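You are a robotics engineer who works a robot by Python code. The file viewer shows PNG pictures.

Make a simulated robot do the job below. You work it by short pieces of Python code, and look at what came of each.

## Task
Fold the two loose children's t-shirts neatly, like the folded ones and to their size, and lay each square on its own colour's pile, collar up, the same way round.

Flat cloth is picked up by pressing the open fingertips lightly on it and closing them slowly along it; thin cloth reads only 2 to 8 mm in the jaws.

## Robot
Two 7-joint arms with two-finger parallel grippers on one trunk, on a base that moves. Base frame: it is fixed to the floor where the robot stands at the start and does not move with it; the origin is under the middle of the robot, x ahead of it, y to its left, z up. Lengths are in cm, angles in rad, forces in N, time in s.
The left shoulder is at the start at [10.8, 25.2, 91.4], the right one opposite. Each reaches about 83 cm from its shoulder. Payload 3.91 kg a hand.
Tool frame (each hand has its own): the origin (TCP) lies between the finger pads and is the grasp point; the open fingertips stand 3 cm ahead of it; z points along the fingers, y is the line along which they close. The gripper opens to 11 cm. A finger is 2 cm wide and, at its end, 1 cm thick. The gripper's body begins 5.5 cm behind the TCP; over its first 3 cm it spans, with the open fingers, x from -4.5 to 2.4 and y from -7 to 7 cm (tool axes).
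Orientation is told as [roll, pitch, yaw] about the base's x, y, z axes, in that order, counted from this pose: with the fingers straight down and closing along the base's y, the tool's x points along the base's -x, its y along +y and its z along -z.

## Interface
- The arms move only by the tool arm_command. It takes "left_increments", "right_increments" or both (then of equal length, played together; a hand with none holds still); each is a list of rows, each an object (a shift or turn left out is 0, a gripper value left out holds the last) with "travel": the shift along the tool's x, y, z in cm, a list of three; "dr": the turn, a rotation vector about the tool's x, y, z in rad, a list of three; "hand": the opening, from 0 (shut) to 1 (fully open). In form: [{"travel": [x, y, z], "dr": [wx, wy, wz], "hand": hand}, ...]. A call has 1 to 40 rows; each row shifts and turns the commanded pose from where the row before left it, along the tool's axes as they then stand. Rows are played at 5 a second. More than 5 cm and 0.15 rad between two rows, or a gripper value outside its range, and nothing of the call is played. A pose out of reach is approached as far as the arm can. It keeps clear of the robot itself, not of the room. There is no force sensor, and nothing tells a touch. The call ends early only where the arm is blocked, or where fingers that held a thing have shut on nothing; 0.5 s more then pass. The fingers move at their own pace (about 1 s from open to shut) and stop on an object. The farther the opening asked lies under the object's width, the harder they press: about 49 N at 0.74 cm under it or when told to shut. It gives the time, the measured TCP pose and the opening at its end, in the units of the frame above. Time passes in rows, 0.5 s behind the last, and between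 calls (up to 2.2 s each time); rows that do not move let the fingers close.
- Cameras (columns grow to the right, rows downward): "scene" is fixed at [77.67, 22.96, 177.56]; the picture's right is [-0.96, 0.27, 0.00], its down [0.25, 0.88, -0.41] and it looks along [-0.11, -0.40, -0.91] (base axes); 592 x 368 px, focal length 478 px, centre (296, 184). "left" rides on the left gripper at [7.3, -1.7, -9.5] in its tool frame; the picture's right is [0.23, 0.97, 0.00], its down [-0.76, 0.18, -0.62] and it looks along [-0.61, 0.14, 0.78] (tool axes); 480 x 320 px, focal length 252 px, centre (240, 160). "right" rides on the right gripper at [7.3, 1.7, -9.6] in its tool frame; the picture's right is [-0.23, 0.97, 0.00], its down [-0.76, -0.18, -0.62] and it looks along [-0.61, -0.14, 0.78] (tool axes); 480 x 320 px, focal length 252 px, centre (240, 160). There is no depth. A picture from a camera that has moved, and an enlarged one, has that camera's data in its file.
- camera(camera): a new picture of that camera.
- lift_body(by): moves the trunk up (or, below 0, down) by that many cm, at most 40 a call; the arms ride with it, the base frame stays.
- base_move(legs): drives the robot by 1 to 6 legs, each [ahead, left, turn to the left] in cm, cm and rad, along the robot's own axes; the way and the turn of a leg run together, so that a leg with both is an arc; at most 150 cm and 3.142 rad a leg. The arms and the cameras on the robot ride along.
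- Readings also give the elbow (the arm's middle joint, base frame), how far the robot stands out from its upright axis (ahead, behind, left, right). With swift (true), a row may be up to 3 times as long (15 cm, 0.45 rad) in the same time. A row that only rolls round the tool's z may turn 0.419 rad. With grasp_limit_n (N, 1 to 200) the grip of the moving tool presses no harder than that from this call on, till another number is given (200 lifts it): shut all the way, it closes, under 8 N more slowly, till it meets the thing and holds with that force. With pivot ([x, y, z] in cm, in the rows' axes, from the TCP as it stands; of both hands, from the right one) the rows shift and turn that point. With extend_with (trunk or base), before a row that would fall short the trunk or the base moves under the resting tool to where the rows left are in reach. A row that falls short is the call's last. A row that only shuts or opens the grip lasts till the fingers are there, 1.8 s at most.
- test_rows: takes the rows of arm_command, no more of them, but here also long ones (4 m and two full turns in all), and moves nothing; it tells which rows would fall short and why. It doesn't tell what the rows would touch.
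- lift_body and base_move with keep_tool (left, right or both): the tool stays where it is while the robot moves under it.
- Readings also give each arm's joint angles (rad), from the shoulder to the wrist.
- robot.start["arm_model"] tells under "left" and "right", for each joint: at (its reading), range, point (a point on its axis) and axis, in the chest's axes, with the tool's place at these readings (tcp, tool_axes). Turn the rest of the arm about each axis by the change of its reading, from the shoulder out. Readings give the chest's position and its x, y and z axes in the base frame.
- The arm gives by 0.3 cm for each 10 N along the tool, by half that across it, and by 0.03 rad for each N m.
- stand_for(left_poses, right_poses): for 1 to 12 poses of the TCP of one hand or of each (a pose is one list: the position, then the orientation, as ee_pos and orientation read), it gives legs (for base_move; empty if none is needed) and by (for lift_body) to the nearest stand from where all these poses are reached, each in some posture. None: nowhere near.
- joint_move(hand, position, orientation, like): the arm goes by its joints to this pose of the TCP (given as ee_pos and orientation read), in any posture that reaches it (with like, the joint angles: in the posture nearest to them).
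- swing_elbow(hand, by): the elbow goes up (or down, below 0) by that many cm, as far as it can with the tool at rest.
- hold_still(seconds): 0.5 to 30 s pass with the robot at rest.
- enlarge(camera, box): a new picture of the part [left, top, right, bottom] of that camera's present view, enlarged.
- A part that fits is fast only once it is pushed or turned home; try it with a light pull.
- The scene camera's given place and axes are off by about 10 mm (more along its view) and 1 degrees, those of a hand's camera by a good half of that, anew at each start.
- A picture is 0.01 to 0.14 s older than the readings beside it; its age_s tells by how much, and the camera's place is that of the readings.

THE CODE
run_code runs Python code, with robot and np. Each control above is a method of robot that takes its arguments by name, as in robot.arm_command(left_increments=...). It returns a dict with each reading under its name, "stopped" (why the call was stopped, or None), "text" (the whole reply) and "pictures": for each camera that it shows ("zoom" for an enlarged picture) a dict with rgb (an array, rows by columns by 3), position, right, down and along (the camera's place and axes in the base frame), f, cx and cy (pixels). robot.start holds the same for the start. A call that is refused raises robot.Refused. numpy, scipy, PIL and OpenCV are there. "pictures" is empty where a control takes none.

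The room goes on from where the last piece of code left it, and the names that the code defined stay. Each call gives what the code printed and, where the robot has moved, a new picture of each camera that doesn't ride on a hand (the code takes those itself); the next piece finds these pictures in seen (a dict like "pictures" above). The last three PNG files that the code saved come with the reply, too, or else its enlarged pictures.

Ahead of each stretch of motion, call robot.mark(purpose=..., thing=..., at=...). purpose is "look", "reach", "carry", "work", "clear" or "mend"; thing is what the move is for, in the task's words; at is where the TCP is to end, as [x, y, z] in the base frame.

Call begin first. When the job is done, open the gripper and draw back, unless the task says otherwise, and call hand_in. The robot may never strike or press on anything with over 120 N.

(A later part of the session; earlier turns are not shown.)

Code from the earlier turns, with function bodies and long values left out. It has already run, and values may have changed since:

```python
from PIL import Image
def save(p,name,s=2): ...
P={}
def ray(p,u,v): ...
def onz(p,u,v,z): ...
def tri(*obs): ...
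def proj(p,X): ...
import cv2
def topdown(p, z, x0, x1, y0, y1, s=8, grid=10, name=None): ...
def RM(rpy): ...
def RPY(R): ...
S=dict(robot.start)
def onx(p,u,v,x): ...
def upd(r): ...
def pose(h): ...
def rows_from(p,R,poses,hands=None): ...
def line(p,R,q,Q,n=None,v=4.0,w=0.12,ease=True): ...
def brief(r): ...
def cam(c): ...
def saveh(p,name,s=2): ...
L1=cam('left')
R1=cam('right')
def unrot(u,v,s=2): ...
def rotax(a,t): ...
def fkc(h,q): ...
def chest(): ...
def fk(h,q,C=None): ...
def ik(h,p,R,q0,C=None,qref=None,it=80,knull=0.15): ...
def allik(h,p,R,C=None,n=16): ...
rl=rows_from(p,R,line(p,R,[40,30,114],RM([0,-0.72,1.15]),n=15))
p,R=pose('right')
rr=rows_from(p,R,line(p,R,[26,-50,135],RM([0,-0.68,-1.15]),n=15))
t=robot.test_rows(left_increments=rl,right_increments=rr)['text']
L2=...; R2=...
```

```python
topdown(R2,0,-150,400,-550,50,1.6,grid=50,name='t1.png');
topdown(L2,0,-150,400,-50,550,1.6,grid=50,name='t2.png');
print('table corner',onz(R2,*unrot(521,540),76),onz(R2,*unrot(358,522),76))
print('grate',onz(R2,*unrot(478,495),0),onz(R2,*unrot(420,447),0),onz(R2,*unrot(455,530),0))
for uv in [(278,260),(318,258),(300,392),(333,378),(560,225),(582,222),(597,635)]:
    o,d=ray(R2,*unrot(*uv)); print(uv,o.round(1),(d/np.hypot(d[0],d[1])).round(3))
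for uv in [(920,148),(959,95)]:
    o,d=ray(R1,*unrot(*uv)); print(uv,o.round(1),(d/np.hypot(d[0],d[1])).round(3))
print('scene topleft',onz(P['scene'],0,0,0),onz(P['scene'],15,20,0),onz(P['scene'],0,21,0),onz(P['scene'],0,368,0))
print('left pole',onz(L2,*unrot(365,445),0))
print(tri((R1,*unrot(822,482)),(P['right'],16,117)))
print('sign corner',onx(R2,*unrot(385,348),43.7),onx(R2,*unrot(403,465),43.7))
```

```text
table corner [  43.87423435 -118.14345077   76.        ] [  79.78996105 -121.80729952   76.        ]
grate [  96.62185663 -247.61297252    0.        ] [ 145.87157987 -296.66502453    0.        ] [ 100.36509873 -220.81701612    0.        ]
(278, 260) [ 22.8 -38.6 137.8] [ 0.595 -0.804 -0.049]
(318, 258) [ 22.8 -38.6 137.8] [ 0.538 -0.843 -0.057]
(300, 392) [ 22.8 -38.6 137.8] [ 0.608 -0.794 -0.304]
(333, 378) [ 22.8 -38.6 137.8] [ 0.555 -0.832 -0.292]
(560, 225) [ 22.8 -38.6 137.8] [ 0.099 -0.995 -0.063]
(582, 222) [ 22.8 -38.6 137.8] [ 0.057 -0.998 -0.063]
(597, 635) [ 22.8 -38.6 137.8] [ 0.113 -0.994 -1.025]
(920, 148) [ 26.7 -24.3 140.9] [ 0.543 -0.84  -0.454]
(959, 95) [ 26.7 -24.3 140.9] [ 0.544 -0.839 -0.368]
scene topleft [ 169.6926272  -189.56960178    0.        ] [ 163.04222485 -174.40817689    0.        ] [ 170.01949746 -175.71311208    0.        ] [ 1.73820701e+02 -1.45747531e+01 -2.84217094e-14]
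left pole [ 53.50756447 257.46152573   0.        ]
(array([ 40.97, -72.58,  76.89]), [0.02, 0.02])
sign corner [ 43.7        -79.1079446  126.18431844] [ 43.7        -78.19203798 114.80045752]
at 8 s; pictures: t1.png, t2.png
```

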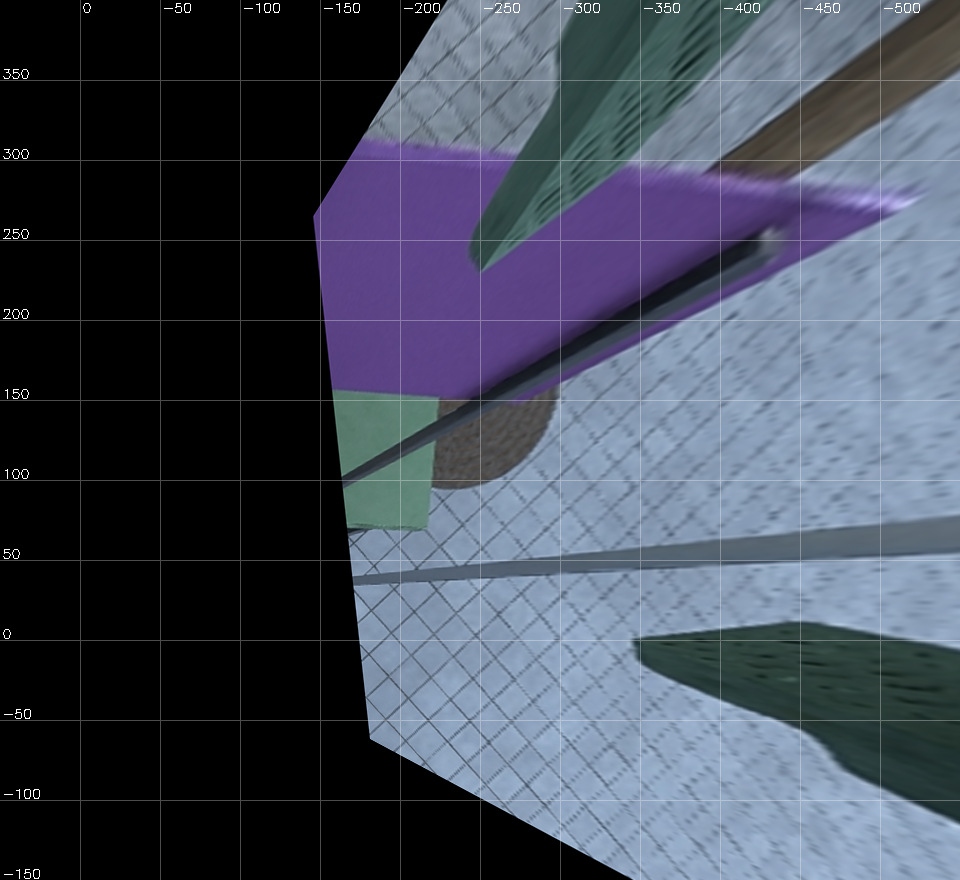

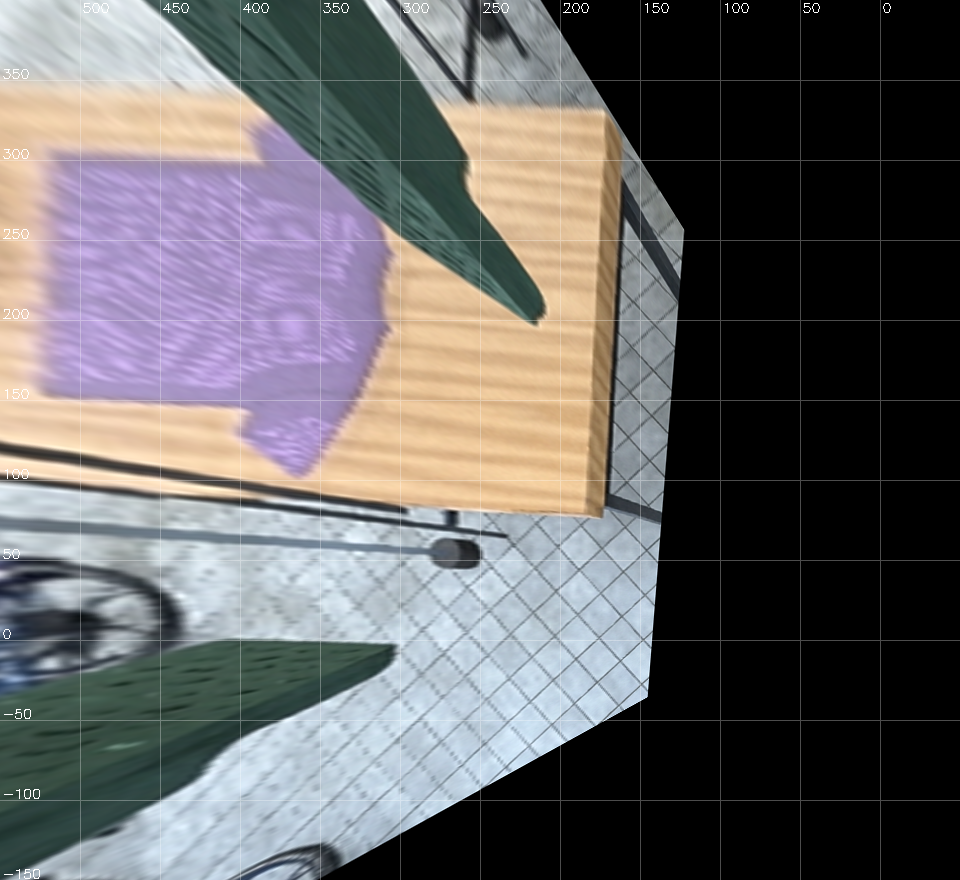

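```python
ql=allik('left',[33,17,103],RM([0,-0.3,0]),n=20);print()
qr=allik('right',[33,-17,103],RM([0,-0.55,0]),n=20)
def jpath(h,q1,C=None):
    q0=np.array(S[h+'_joint angles'])
    for s in np.linspace(0,1,9):
        p,R,pts,_=fk(h,q0+(q1-q0)*s,C);print('  ',p.round(0),'elb',pts[3].round(0),'wr',pts[5].round(0))
for q,_ in ql: print(q.round(2));jpath('left',q)
for q,_ in qr: print(q.round(2));jpath('right',q)
```

```text
at 8 s; pictures: none, as the robot has not moved
```

```python
for pos,pit in [([40,17,100],-0.3),([36,17,92],-0.3),([44,17,100],-0.55)]:
    print(pos,pit);allik('left',pos,RM([0,pit,0]),n=12)
```

```text
[40, 17, 100] -0.3
left [ 2.32  0.83 -1.56  2.38 -1.62  1.58 -1.59] margin 0.14 elb [ 31.  48. 117.]
left [-0.37  2.39  1.1   2.38 -1.51  1.23 -1.59] margin 0.14 elb [ 28.  46. 127.]
left [-0.38  2.39  1.11  2.38  1.63 -1.24  1.55] margin 0.14 elb [ 28.  46. 126.]
[36, 17, 92] -0.3
[44, 17, 100] -0.55
left [ 2.28  0.83 -1.59  2.4  -1.93  1.56 -1.57] margin 0.11 elb [ 31.  48. 116.]
left [-0.44  2.39  1.1   2.4   1.29 -1.25  1.68] margin 0.11 elb [ 29.  46. 125.]
left [ 2.24  0.83 -1.55  2.4   1.2  -1.59  1.57] margin 0.11 elb [ 31.  48. 115.]
at 8 s; pictures: none, as the robot has not moved
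```

```python
def ikq2(h,p,R,q0,q2,C=None):
    q=np.array(q0,float)
    for k in range(6):
        ref=q.copy();ref[1]=q2
        q,e,a,pts=ik(h,p,R,q,C,qref=ref,it=40,knull=.5)
    return q,e,a,pts
for pos,pit in [([48,18,100],-0.4),([50,18,100],-0.6)]:
  for q2 in(.3,.5,.65):
    q,e,a,pts=ikq2('left',pos,RM([0,pit,0]),[2.,.7,-1.4,2.2,-1.9,1.6,-1.6],q2);print(pos,pit,q.round(2),round(e,2),pts[3].round(0))
    pos_=[pos[0],-pos[1],pos[2]]
    q,e,a,pts=ikq2('right',pos_,RM([0,pit,0]),[2.,.7,-1.4,2.2,1.2,-1.6,1.5],q2);print('   R',q.round(2),round(e,2),pts[3].round(0))
```

```text
[48, 18, 100] -0.4 [ 1.87  0.75 -1.11  2.18 -1.92  1.83 -1.86] 0.0 [ 33.  46. 107.]
   R [ 1.85  0.74 -1.09  2.18  1.21 -1.84  1.27] 0.0 [ 33. -46. 106.]
[48, 18, 100] -0.4 [ 1.98  0.78 -1.24  2.18 -1.88  1.74 -1.83] 0.0 [ 32.  47. 110.]
   R [ 1.97  0.78 -1.23  2.18  1.26 -1.75  1.31] 0.0 [ 33. -47. 109.]
[48, 18, 100] -0.4 [ 2.04  0.8  -1.31  2.18 -1.85  1.69 -1.82] 0.0 [ 32.  47. 111.]
   R [ 2.03  0.8  -1.3   2.18  1.29 -1.7   1.32] 0.0 [ 32. -47. 111.]
[50, 18, 100] -0.6 [ 1.89  0.79 -1.19  2.24 -2.13  1.72 -1.84] 0.0 [ 32.  47. 107.]
   R [ 1.87  0.78 -1.17  2.24  1.01 -1.73  1.29] 0.0 [ 32. -47. 107.]
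[50, 18, 100] -0.6 [ 1.99  0.81 -1.3   2.24 -2.09  1.65 -1.8 ] 0.0 [ 32.  47. 109.]
   R [ 1.97  0.81 -1.29  2.24  1.04 -1.66  1.33] 0.0 [ 32. -47. 109.]
[50, 18, 100] -0.6 [ 2.04  0.82 -1.36  2.24 -2.07  1.62 -1.78] 0.0 [ 32.  48. 111.]
   R [ 2.03  0.82 -1.35  2.24  1.06 -1.62  1.35] 0.0 [ 32. -47. 110.]
at 8 s; pictures: none, as the robot has not moved
```

```python
robot.mark(purpose='reach',thing="the loose t-shirts, from the table's free side",at=[15,-50,114])
r=upd(robot.base_move(legs=[[-30,-72,0.12]])); brief(r)
L3=cam('left'); R3=cam('right')
saveh(L3,'a.png'); saveh(R3,'b.png')
topdown(R3,0,-150,400,-550,50,1.6,grid=50,name='t1.png');
```

```text
t 14.5 stopped None
  left [9.39, -40.24, 114.06] [-0.004, -0.721, 1.262] w 11.0 q [2.951, 0.808, -1.932, 2.236, -1.419, 2.011, -0.791] elb [-8.41, -24.59, 129.49]
  right [4.05, -121.16, 135.02] [-0.003, -0.681, -1.037] w 11.0 q [1.052, 2.349, 0.26, 1.841, 1.855, -1.95, 1.241] elb [-25.02, -122.49, 133.02]
  base [-26.93, -74.11, 0.106] chest [-21.95, -73.66, 112.0] [0.8697, 0.0923, -0.4848] trunk [-37.5, 14.0] out [46.0, 30.0, 55.0, 56.0]
at 15 s; pictures: scene, a.png, b.png, t1.png
```

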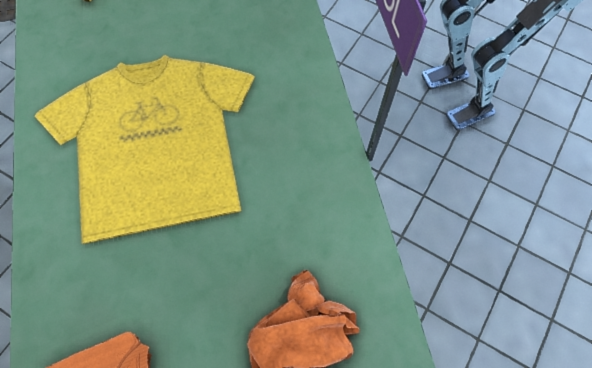

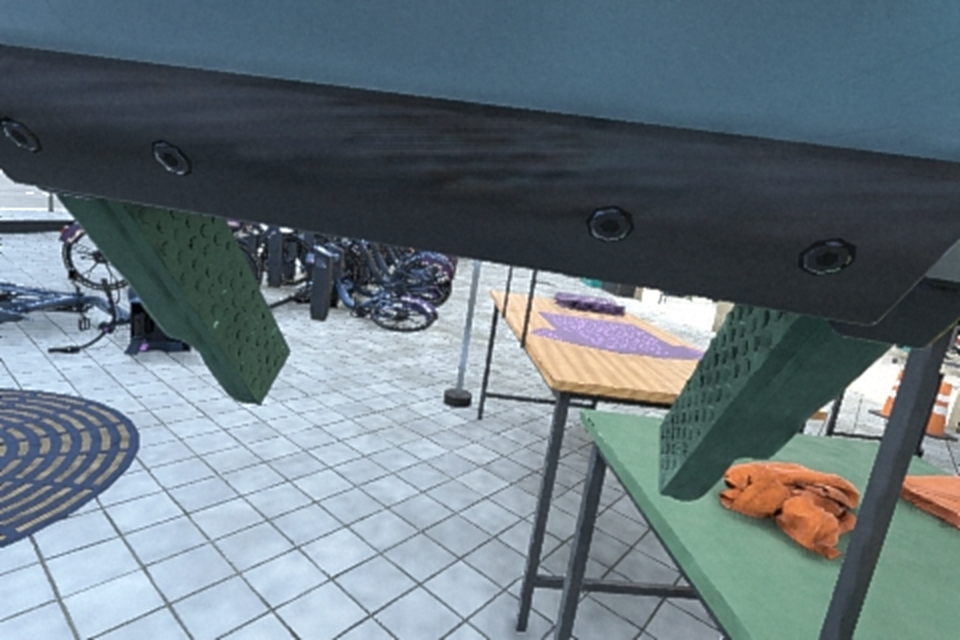

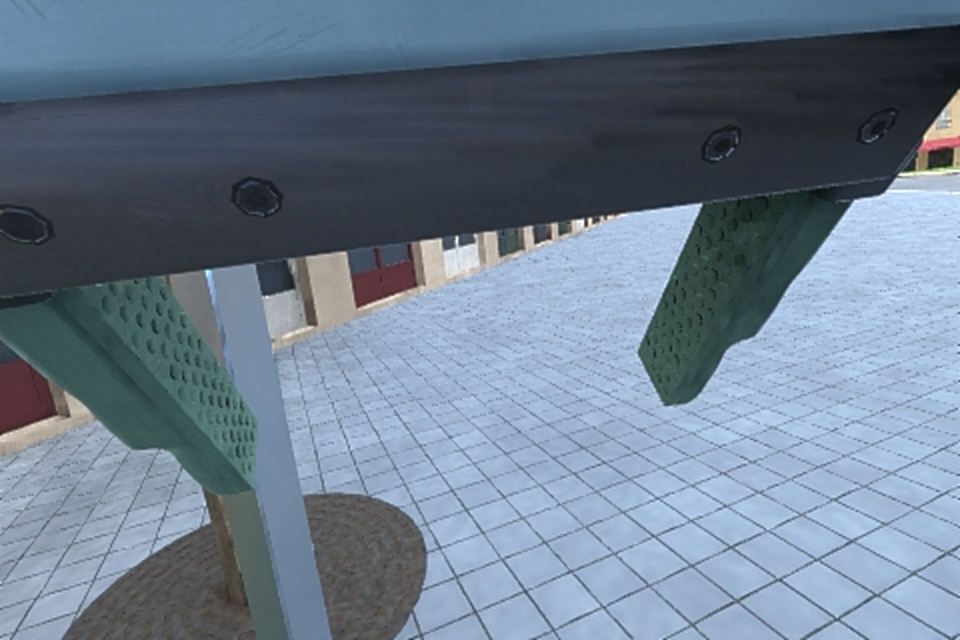

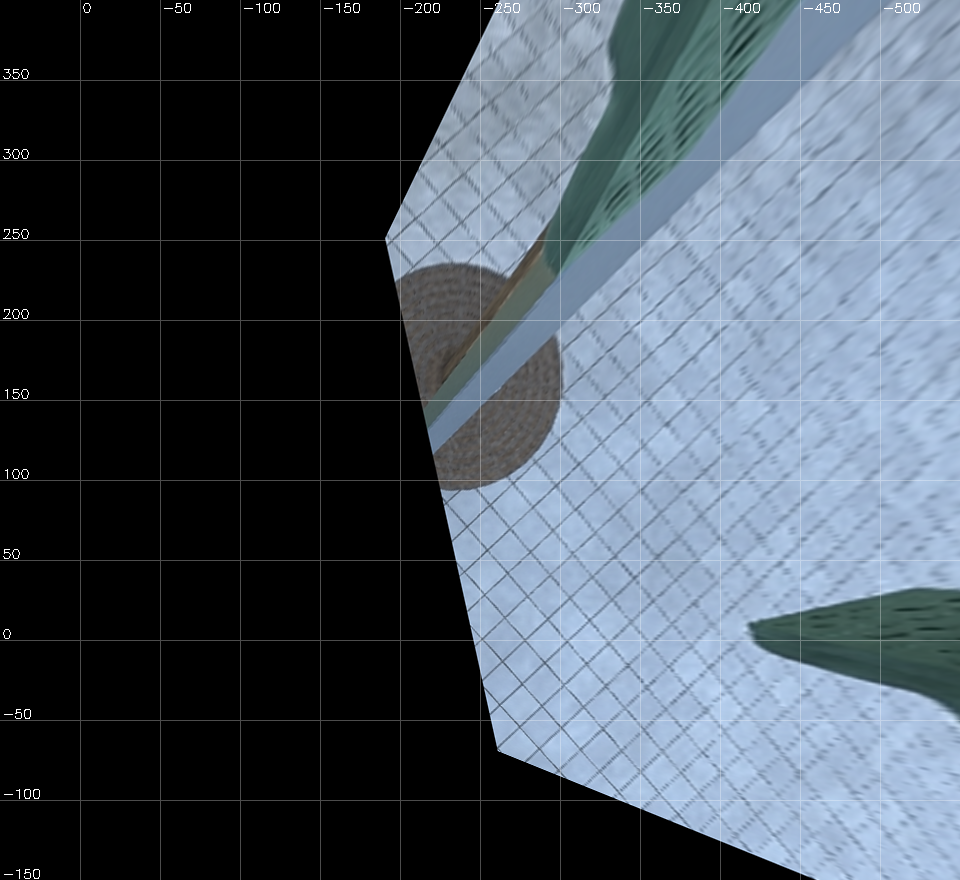

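```python
def inter2(a,b):
    (o1,d1),(o2,d2)=a,b
    t=np.linalg.solve(np.c_[d1[:2],-d2[:2]],(o2-o1)[:2]);return o1[:2]+t[0]*d1[:2]
print('pole',inter2(ray(R2,*unrot(571,224)),ray(R3,*unrot(232,270))),'tree',onz(R3,*unrot(240,603),0),inter2(ray(R2,*unrot(298,259)),ray(R3,*unrot(226,520))))
def twist(b,leg,s=1.):
    a,l,t=np.array(leg)*s
    if abs(t)<1e-6: dx,dy=a,l
    else: dx=(a*np.sin(t)-l*(1-np.cos(t)))/t; dy=(a*(1-np.cos(t))+l*np.sin(t))/t
    c,sn=np.cos(b[2]),np.sin(b[2]);return np.array([b[0]+c*dx-sn*dy,b[1]+sn*dx+c*dy,b[2]+t])
def leg_to(b,g):
    c,sn=np.cos(b[2]),np.sin(b[2]);d=np.array(g[:2])-b[:2];dx,dy=c*d[0]+sn*d[1],-sn*d[0]+c*d[1]
    t=(g[2]-b[2]+np.pi)%(2*np.pi)-np.pi
    if abs(t)<1e-6:return[float(dx),float(dy),0.]
    M=np.array([[np.sin(t),-(1-np.cos(t))],[1-np.cos(t),np.sin(t)]])/t
    a,l=np.linalg.solve(M,[dx,dy]);return[float(a),float(l),float(t)]
def plan_base(goals):
    b=np.array(S['robot x, y, heading'],float);legs=[]
    body=np.array([[46,30],[40,38],[24,54],[31,47],[34,-48],[26,-57],[-3,-55],[-10,-48],[-30,20],[-30,-20],[15,25],[15,-25],[35,15]])
    for g in goals:
        leg=leg_to(b,g);legs.append(leg);m1=m2=1e9;tr=[]
        for s in np.linspace(0,1,21):
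            c=twist(b,leg,s);Rz=np.array([[np.cos(c[2]),-np.sin(c[2])],[np.sin(c[2]),np.cos(c[2])]]);W=c[:2]+body@Rz.T
            m1=min(m1,np.linalg.norm(W-[30.5,-133],axis=1).min());m2=min(m2,np.linalg.norm(W-[163,-233],axis=1).min())
            if round(s*20)%5==0:tr.append(c.round(1).tolist())
        print(np.round(leg,2),'pole',round(m1),'tree',round(m2),tr);b=np.array(g,float)
    return legs
legs=plan_base([[-31,-140,0.2],[40,-196,1.6],[112,-158,1.65]])
```

```text
pole [  30.56644671 -138.91210707] tree [ 164.63379187 -227.05519885    0.        ] [ 145.73009039 -217.24242891]
[-14.07 -64.52   0.09] pole 19 tree 160 [[-26.9, -74.1, 0.1], [-28.5, -90.5, 0.1], [-29.7, -107.0, 0.2], [-30.6, -123.5, 0.2], [-31.0, -140.0, 0.2]]
[  0.29 -98.26   1.4 ] pole 28 tree 77 [[-31.0, -140.0, 0.2], [-22.0, -162.7, 0.6], [-5.7, -181.0, 0.9], [15.8, -192.5, 1.3], [40.0, -196.0, 1.6]]
[ 3.405e+01 -7.396e+01  5.000e-02] pole 6 tree 55 [[40.0, -196.0, 1.6], [58.2, -186.8, 1.6], [76.2, -177.5, 1.6], [94.2, -167.8, 1.6], [112.0, -158.0, 1.6]]
at 15 s; pictures: none, as the robot has not moved
```

```python
legs=plan_base([[-32,-142,0.2],[62,-204,1.6]])
robot.mark(purpose='reach',thing="the loose t-shirts, from the table's free side",at=[31,-165,114])
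r=upd(robot.base_move(legs=legs)); brief(r)
L4=cam('left'); R4=cam('right')
saveh(L4,'a.png'); saveh(R4,'b.png')
topdown(R4,0,0,500,-400,200,1.6,grid=50,name='t1.png');
```

```text
[-15.36 -66.35   0.09] pole 19 tree 160 [[-26.9, -74.1, 0.1], [-28.8, -91.0, 0.1], [-30.3, -108.0, 0.2], [-31.3, -125.0, 0.2], [-32.0, -142.0, 0.2]]
[  10.72 -121.89    1.4 ] pole 20 tree 54 [[-32.0, -142.0, 0.2], [-18.4, -169.2, 0.6], [3.7, -190.2, 0.9], [31.6, -202.2, 1.3], [62.0, -204.0, 1.6]]
t 31.2 stopped None
  left [30.49, -164.2, 114.02] [-0.002, -0.721, 2.793] w 11.0 q [2.951, 0.808, -1.932, 2.236, -1.419, 2.011, -0.791] elb [14.22, -181.39, 129.5]
  right [111.16, -172.75, 135.05] [-0.003, -0.681, 0.494] w 11.0 q [1.052, 2.349, 0.26, 1.841, 1.855, -1.95, 1.241] elb [111.39, -201.9, 132.99]
  base [63.18, -202.22, 1.636] chest [62.62, -196.86, 111.99] [-0.0576, 0.8726, -0.485] trunk [-37.5, 14.0] out [46.0, 30.0, 55.0, 56.0]
at 31 s; pictures: scene, a.png, b.png, t1.png
```

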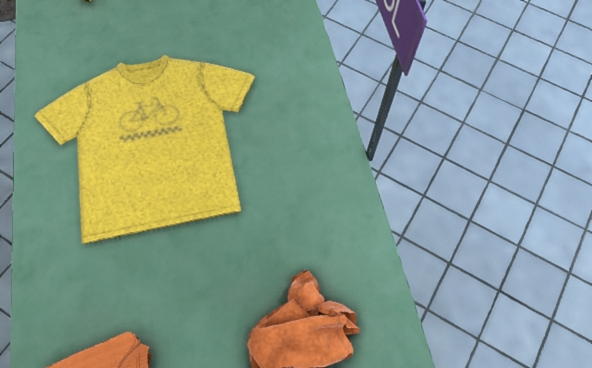

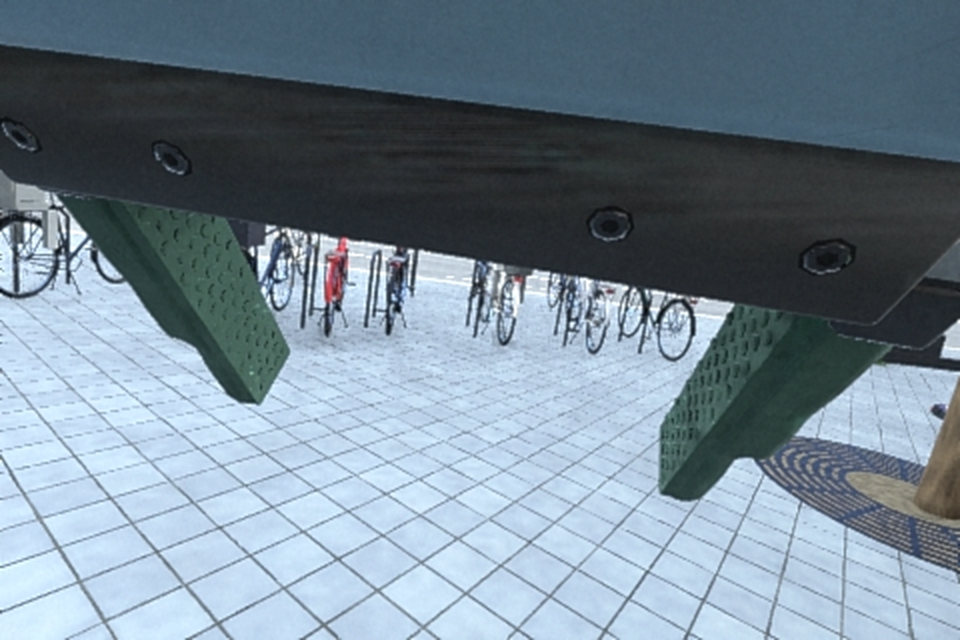

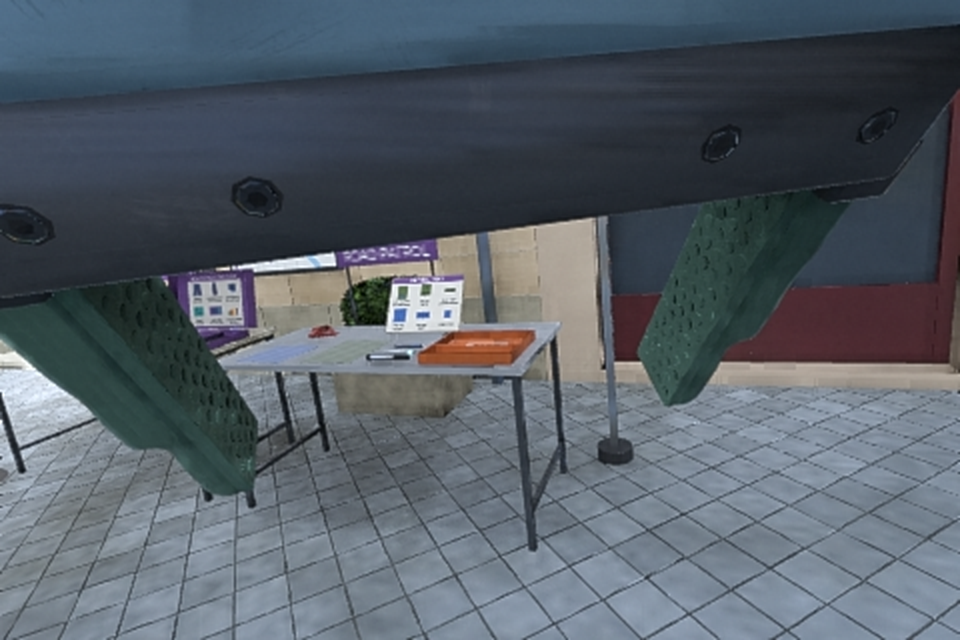

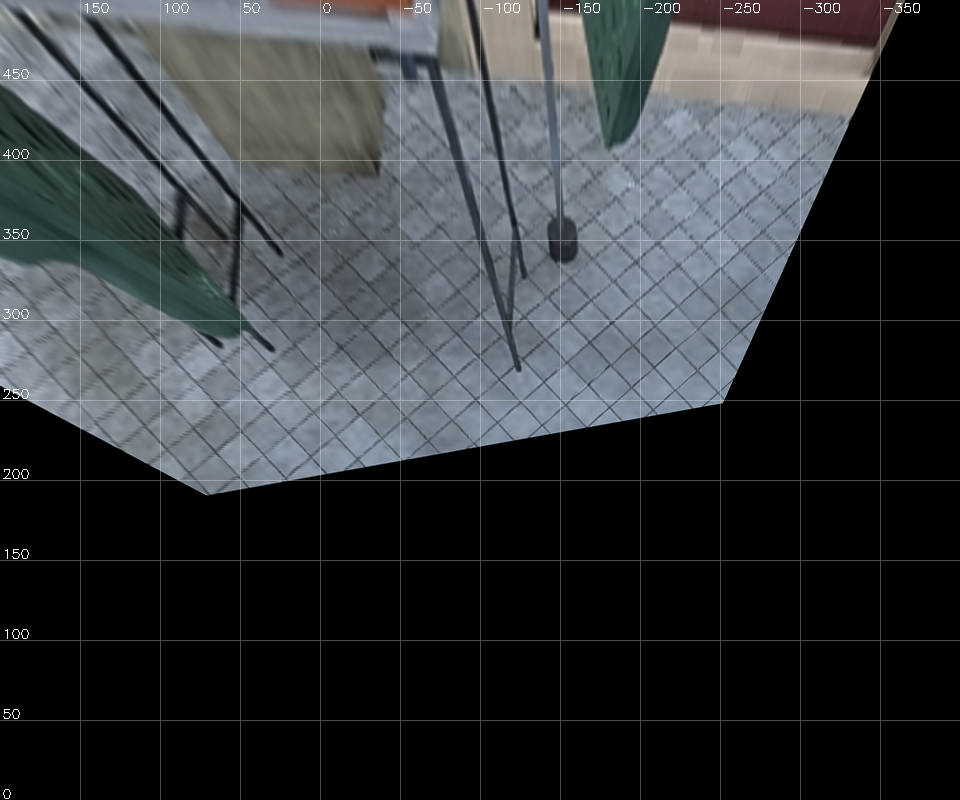

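```python
legs=plan_base([[110,-164,1.62],[158,-146,2.2],[170,-92,3.09]])
robot.mark(purpose='reach',thing="the loose t-shirts, from the table's free side",at=[128,-120,114])
r=upd(robot.base_move(legs=legs)); brief(r)
```

```text
[ 3.548e+01 -4.893e+01 -2.000e-02] pole 19 tree 51 [[63.2, -202.2, 1.6], [74.8, -192.6, 1.6], [86.5, -183.0, 1.6], [98.2, -173.5, 1.6], [110.0, -164.0, 1.6]]
[  1.02 -51.98   0.58] pole 26 tree 48 [[110.0, -164.0, 1.6], [122.9, -162.2, 1.8], [135.3, -158.5, 1.9], [147.1, -153.1, 2.1], [158.0, -146.0, 2.2]]
[ 15.69 -54.99   0.89] pole 73 tree 51 [[158.0, -146.0, 2.2], [165.5, -133.9, 2.4], [170.1, -120.4, 2.6], [171.6, -106.2, 2.9], [170.0, -92.0, 3.1]]
t 45.7 stopped None
  left [129.33, -120.16, 114.04] [-0.003, -0.721, -2.05] w 11.0 q [2.951, 0.808, -1.932, 2.236, -1.419, 2.011, -0.791] elb [144.22, -138.5, 129.5]
  right [148.47, -41.35, 135.09] [-0.003, -0.682, 1.934] w 11.0 q [1.052, 2.349, 0.26, 1.841, 1.855, -1.95, 1.241] elb [177.28, -44.88, 133.0]
  base [171.27, -93.16, 3.071] chest [165.95, -92.58, 112.0] [-0.8727, 0.0585, -0.4848] trunk [-37.5, 14.0] out [46.0, 30.0, 55.0, 56.0]
at 46 s; pictures: scene
```

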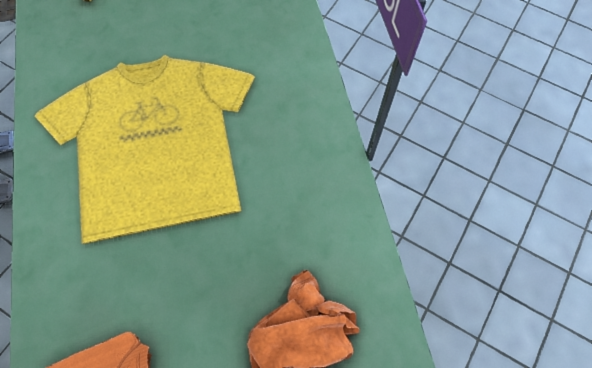

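```python
def W(pr):
    b=S['robot x, y, heading'];c,s=np.cos(b[2]),np.sin(b[2]);return np.array([b[0]+c*pr[0]-s*pr[1],b[1]+s*pr[0]+c*pr[1],pr[2]])
HD=3.09
like=[2.1,.75,-1.45,2.0,1.4,-1.6,1.3]
tg={}
for h,sg,lat in(('left',1,13),('right',-1,20)):
    pos=W([47,sg*lat,103]);q,e,a,pts=ik(h,pos,RM([0,-0.05,HD]),like);print(h,pos.round(1),q.round(2),e,a);jpath(h,q);tg[h]=(pos,q)
```

```text
left [ 123.5 -102.8  103. ] [ 2.34  0.61 -1.56  1.89  1.78 -1.64  1.31] 2.0097183471152322e-14 3.9524373204419184e-16
   [ 129. -120.  114.] elb [ 144. -139.  130.] wr [ 135. -109.  128.]
   [ 133. -110.  109.] elb [ 143. -138.  129.] wr [ 134. -108.  128.]
   [137. -99. 111.] elb [ 141. -137.  128.] wr [ 132. -107.  127.]
   [136. -90. 118.] elb [ 140. -136.  127.] wr [ 131. -107.  127.]
   [129. -87. 125.] elb [ 138. -135.  125.] wr [ 130. -106.  126.]
   [120. -88. 124.] elb [ 137. -135.  124.] wr [ 128. -105.  125.]
   [114. -92. 117.] elb [ 136. -134.  122.] wr [ 127. -104.  124.]
   [116. -97. 108.] elb [ 134. -133.  120.] wr [ 126. -103.  123.]
   [ 123. -103.  103.] elb [ 133. -132.  119.] wr [ 124. -103.  122.]
right [125.8 -69.9 103. ] [ 2.33  0.8  -1.55  1.96  1.77 -1.67  1.16] 2.0097183471152322e-14 4.553508066388656e-16
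   [148. -41. 135.] elb [177. -45. 133.] wr [153. -53. 150.]
   [148. -36. 128.] elb [177. -40. 127.] wr [153. -44. 145.]
   [145. -35. 121.] elb [175. -37. 121.] wr [150. -39. 139.]
   [140. -37. 115.] elb [171. -35. 116.] wr [145. -37. 133.]
   [135. -42. 110.] elb [166. -34. 113.] wr [139. -39. 128.]
   [130. -49. 107.] elb [159. -35. 111.] wr [134. -45. 125.]
   [127. -56. 105.] elb [153. -37. 111.] wr [129. -52. 124.]
   [126. -64. 104.] elb [147. -40. 114.] wr [127. -61. 123.]
   [126. -70. 103.] elb [143. -44. 118.] wr [127. -70. 122.]
at 46 s; pictures: none, as the robot has not moved
```

```python
robot.mark(purpose='reach',thing='the yellow t-shirt',at=tg['left'][0].tolist())
for h in('left','right'):
    r=upd(robot.joint_move(hand=h,position=tg[h][0].tolist(),orientation=[0,-0.05,HD],like=tg[h][1].tolist()))
brief(r)
L5=cam('left'); R5=cam('right')
saveh(L5,'a.png'); saveh(R5,'b.png')
```

```text
t 56.8 stopped None
  left [123.47, -102.82, 103.03] [-0.002, -0.052, 3.088] w 11.0 q [2.311, 0.607, -1.517, 1.895, 1.763, -1.67, 1.314] elb [133.19, -132.19, 117.81]
  right [125.78, -69.92, 103.01] [0.0, -0.047, 3.091] w 11.0 q [2.29, 0.794, -1.487, 1.957, 1.754, -1.71, 1.164] elb [142.49, -44.03, 116.5]
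  base [171.26, -93.13, 3.071] chest [165.9, -92.51, 111.88] [-0.8719, 0.0581, -0.4862] trunk [-37.5, 14.0] out [51.0, 30.0, 48.0, 54.0]
at 57 s; pictures: scene, a.png, b.png
```

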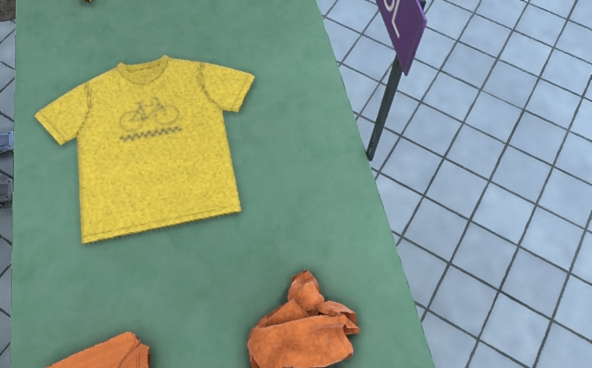

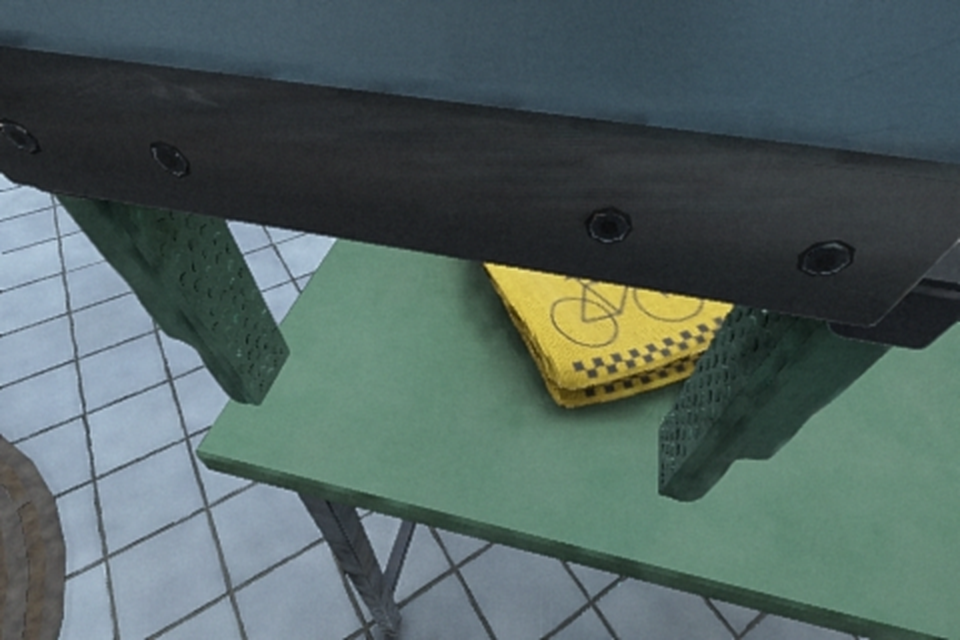

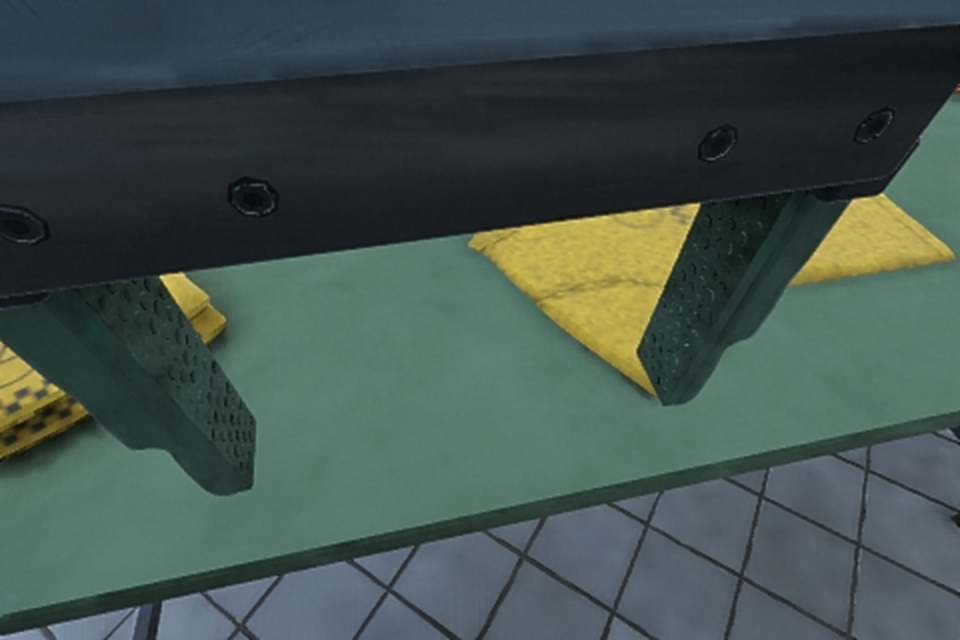

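```python
def top(p,z,x0,x1,y0,y1,s=10,grid=10,name=None,marks=()):
    # robot's view from the free side: up = -x, right = +y
    H=int((x1-x0)*s);Wd=int((y1-y0)*s)
    xs=x0+(np.arange(H)+.5)/s; ys=y0+(np.arange(Wd)+.5)/s
    X,Y=np.meshgrid(xs,ys,indexing='ij')
    D=np.stack([X,Y,np.full_like(X,z)],-1)-p['position']
    zz=D@p['along']
    u=p['cx']+p['f']*(D@p['right'])/zz-.5; v=p['cy']+p['f']*(D@p['down'])/zz-.5
    u[zz<=0]=-10
    im=np.ascontiguousarray(cv2.remap(p['rgb'].astype(np.uint8),u.astype(np.float32),v.astype(np.float32),cv2.INTER_CUBIC))
    if grid:
        ov=im.copy()
        gx=np.arange(np.ceil(x0/grid)*grid,x1,grid);gy=np.arange(np.ceil(y0/grid)*grid,y1,grid)
        for x in gx: r=int((x-x0)*s);cv2.line(ov,(0,r),(Wd,r),(255,255,255),1)
        for y in gy: c=int((y-y0)*s);cv2.line(ov,(c,0),(c,H),(255,255,255),1)
        im=cv2.addWeighted(im,.7,ov,.3,0)
        for x in gx: cv2.putText(im,'%g'%x,(2,int((x-x0)*s)-2),0,.45,(255,255,255),1)
        for y in gy: cv2.putText(im,'%g'%y,(int((y-y0)*s)+2,12),0,.45,(255,255,255),1)
    for m in marks: cv2.circle(im,(int((m[1]-y0)*s),int((m[0]-x0)*s)),4,(255,0,0),1)
    if name: Image.fromarray(im).save(name)
    return im
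def zoom(c,box): return robot.enlarge(camera=c,box=[int(b) for b in box])['pictures']['zoom']
ZL=zoom('left',[100,105,250,205]); saveh(ZL,'a.png')
a=top(L5,76,80,135,-130,-15,9);b=top(R5,76,80,135,-130,-15,9)
Image.fromarray(np.vstack([a,b])).save('t1.png')
ZR=zoom('right',[0,110,255,280]); saveh(ZR,'b.png')
```

```text
at 57 s; pictures: a.png, t1.png, b.png
```

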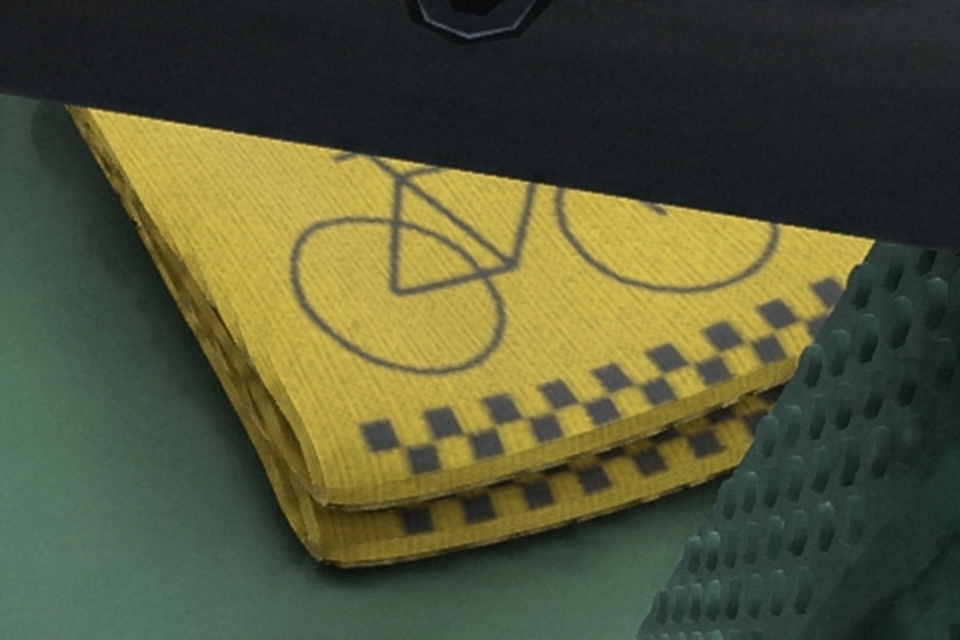

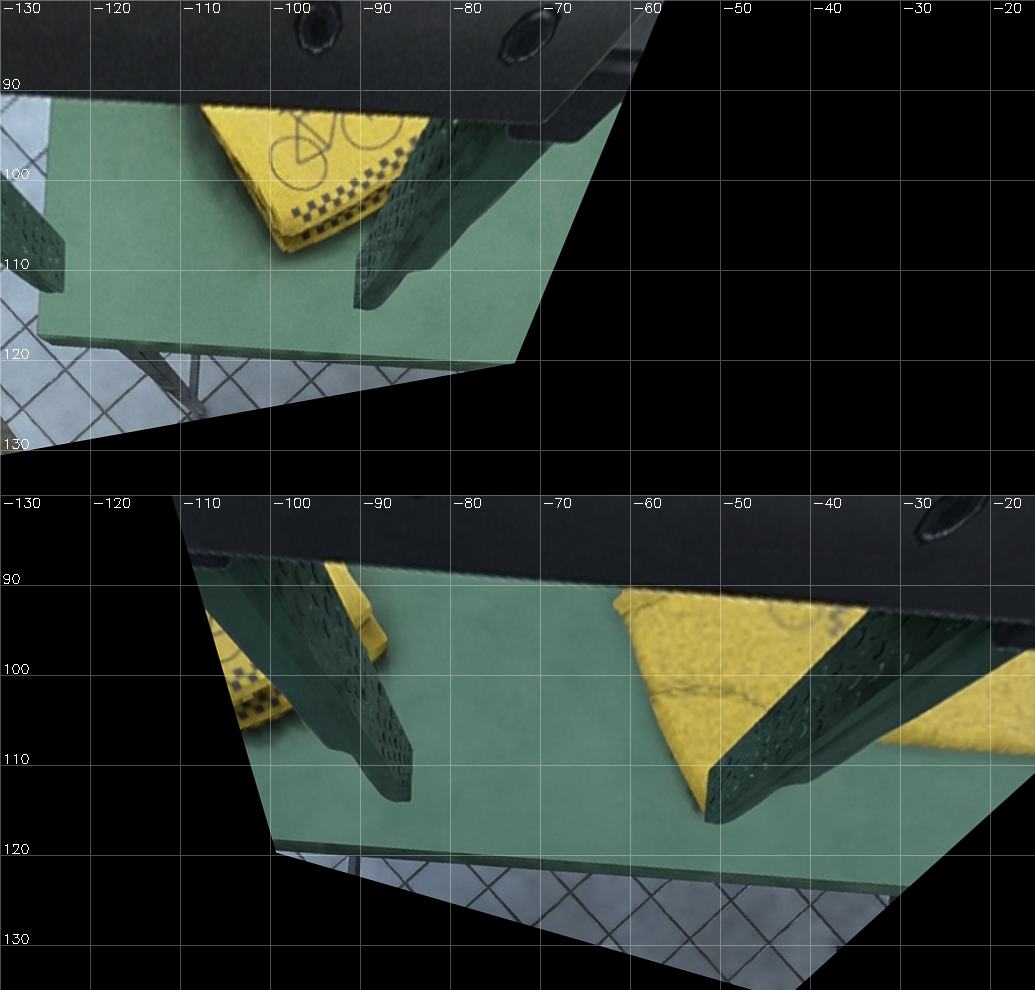

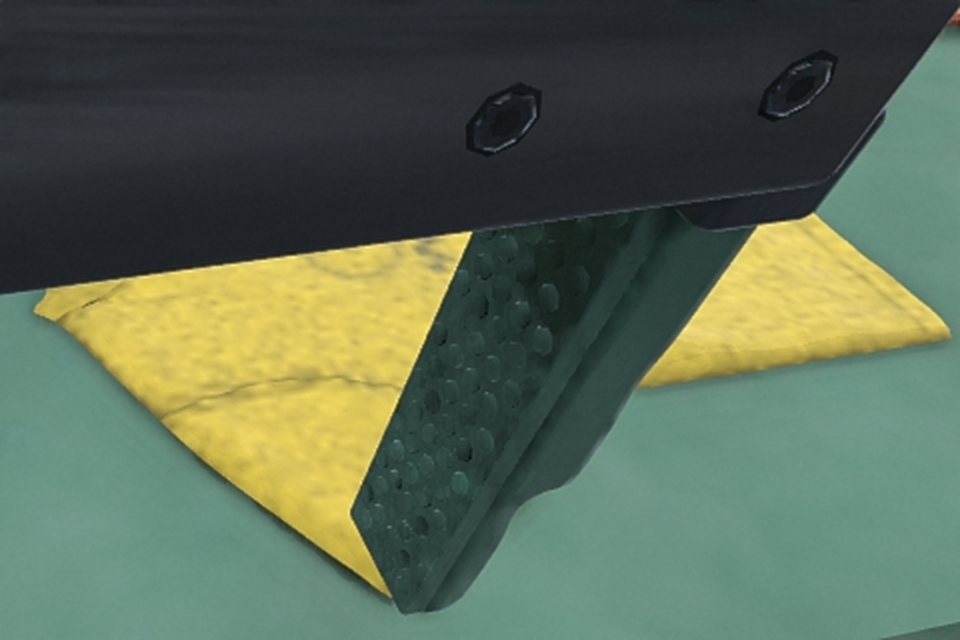

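```python
print('feet px',proj(P['scene'],[171-8,-93+10,3]),proj(P['scene'],[171-8,-93-10,3]))
legs=plan_base([[154,-83,3.09]])
robot.mark(purpose='reach',thing='the yellow t-shirt',at=[107,-93,103])
r=upd(robot.base_move(legs=legs)); brief(r)
L6=cam('left'); R6=cam('right')
saveh(L6,'a.png'); saveh(R6,'b.png')
```

```text
feet px [ 19.51172511 183.76549534] [ 17.57317851 141.70476527]
[17.85 -9.06  0.02] pole 79 tree 90 [[171.3, -93.1, 3.1], [167.0, -90.6, 3.1], [162.7, -88.0, 3.1], [158.3, -85.5, 3.1], [154.0, -83.0, 3.1]]
t 59.0 stopped None
  left [106.28, -93.81, 103.01] [-0.002, -0.052, 3.107] w 11.0 q [2.311, 0.609, -1.517, 1.897, 1.763, -1.67, 1.314] elb [116.61, -123.0, 117.8]
  right [107.95, -60.82, 103.03] [0.0, -0.047, 3.11] w 11.0 q [2.288, 0.794, -1.489, 1.957, 1.754, -1.71, 1.162] elb [124.2, -34.61, 116.51]
  base [153.73, -82.72, 3.094] chest [148.55, -82.68, 111.9] [-0.8731, 0.041, -0.4858] trunk [-37.4, 14.1] out [51.0, 30.0, 48.0, 54.0]
at 59 s; pictures: scene, a.png, b.png
```

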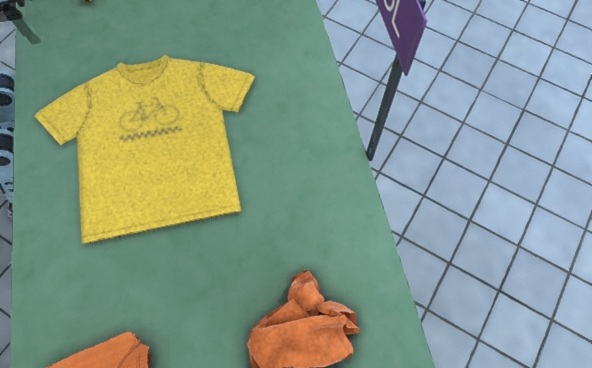

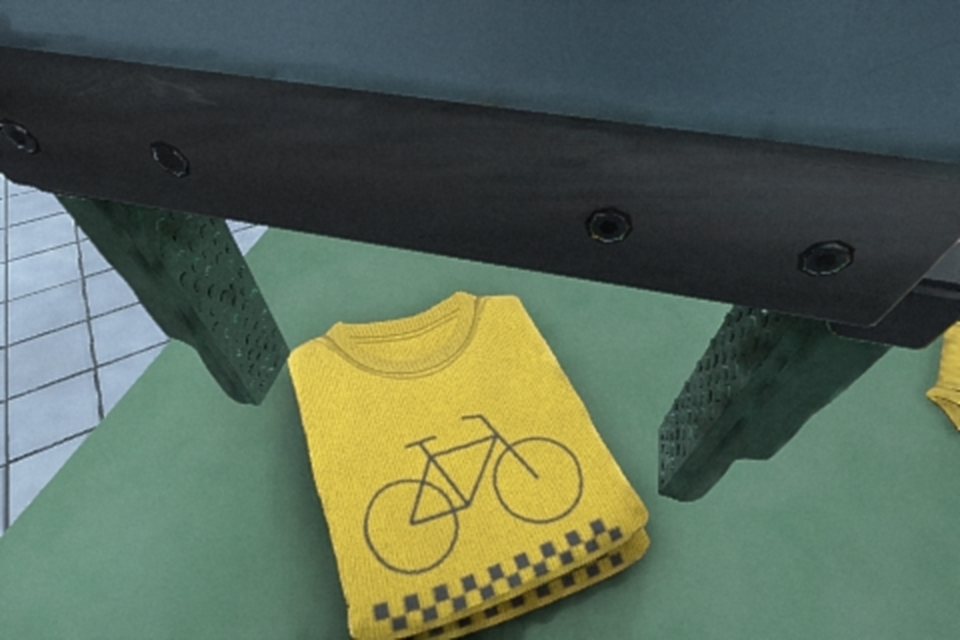

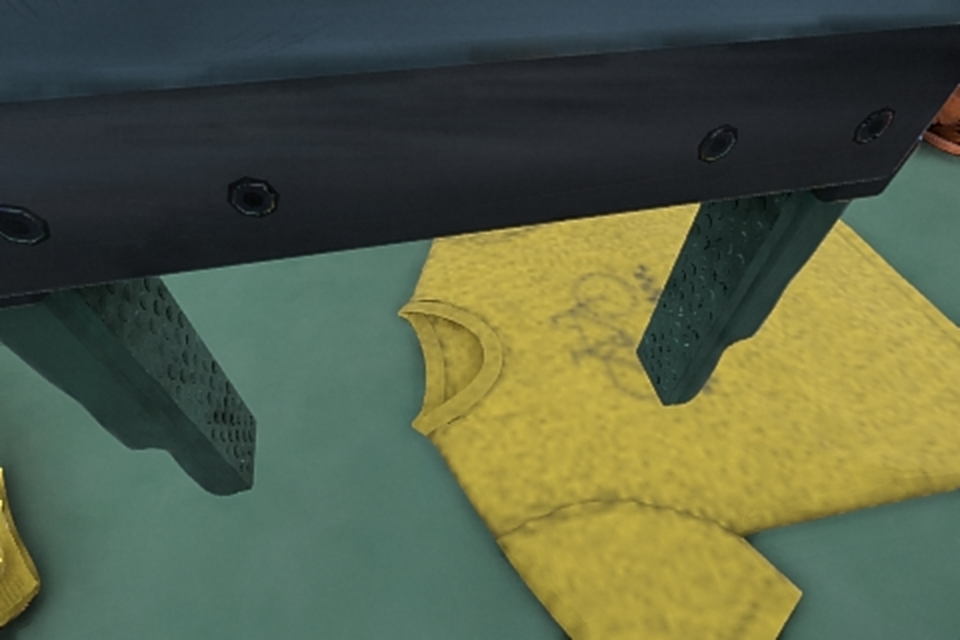

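```python
ZL6=zoom('left',[130,0,355,180]); saveh(ZL6,'a.png')
print(ZL6['rgb'].shape)
def U(p,u,v,s=2):
    h,w=p['rgb'].shape[:2];return (p,w-u/s,h-v/s)
print('hub rear',tri(U(ZL,397,292),U(L6,412,523)))
print('crank',tri(U(ZL,513,265),U(L6,468,503)))
print('seat',tri(U(ZL,402,178),U(L6,430,458)))
print('check1',tri(U(ZL,379,435),U(L6,381,611)))
print('collar tip',tri(U(R5,469,245),U(R6,413,428)))
print('shoulder seam',tri(U(ZR,160,415),U(R6,497,540)))
print('collar tip L/R',tri(U(L6,927,395),U(R6,413,428)))
print('pile corner L/R',tri(U(L6,650,542),U(R6,39,592)))
```

```text
(320, 480, 3)
hub rear (array([104.77, -97.78,  83.24]), [0.0, 0.0])
crank (array([102.86, -94.93,  82.73]), [0.03, 0.03])
seat (array([100.72, -97.8 ,  83.14]), [0.02, 0.02])
check1 (array([109.35, -98.03,  83.53]), [0.01, 0.01])
collar tip (array([ 97.36, -63.09,  80.61]), [0.02, 0.02])
shoulder seam (array([106.15, -59.57,  80.74]), [0.04, 0.04])
collar tip L/R (array([ 92.66, -64.17,  80.76]), [4.26, 4.26])
pile corner L/R (array([102.78, -84.31,  82.25]), [0.0, 0.0])
at 59 s; pictures: a.png
```

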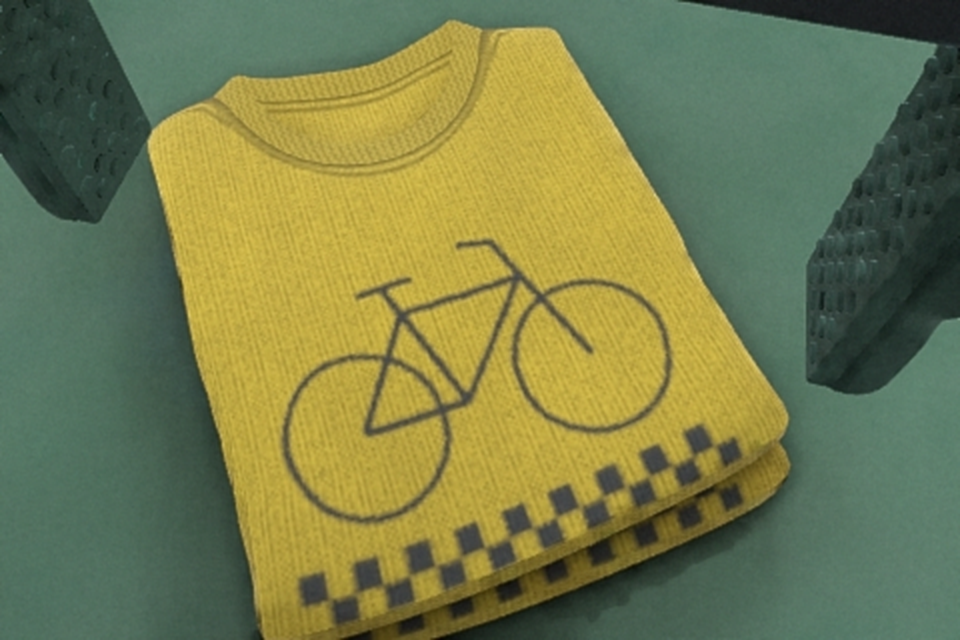

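```python
a=top(ZL6,83.2,78,116,-116,-78,20,5);b=top(L5,83.2,78,116,-116,-78,20,5)
Image.fromarray(np.hstack([a,b])).save('t1.png')
a=top(R6,80.5,60,130,-75,-5,10,5);b=top(P['scene'],80.5,60,130,-75,-5,10,5)
Image.fromarray(np.hstack([a,b])).save('t2.png')
a=top(R5,80.5,60,130,-75,-5,10,5);b=top(L1,80.5,60,130,-75,-5,10,5)
Image.fromarray(np.hstack([a,b])).save('t3.png')
```

```text
at 59 s; pictures: t1.png, t2.png, t3.png
```

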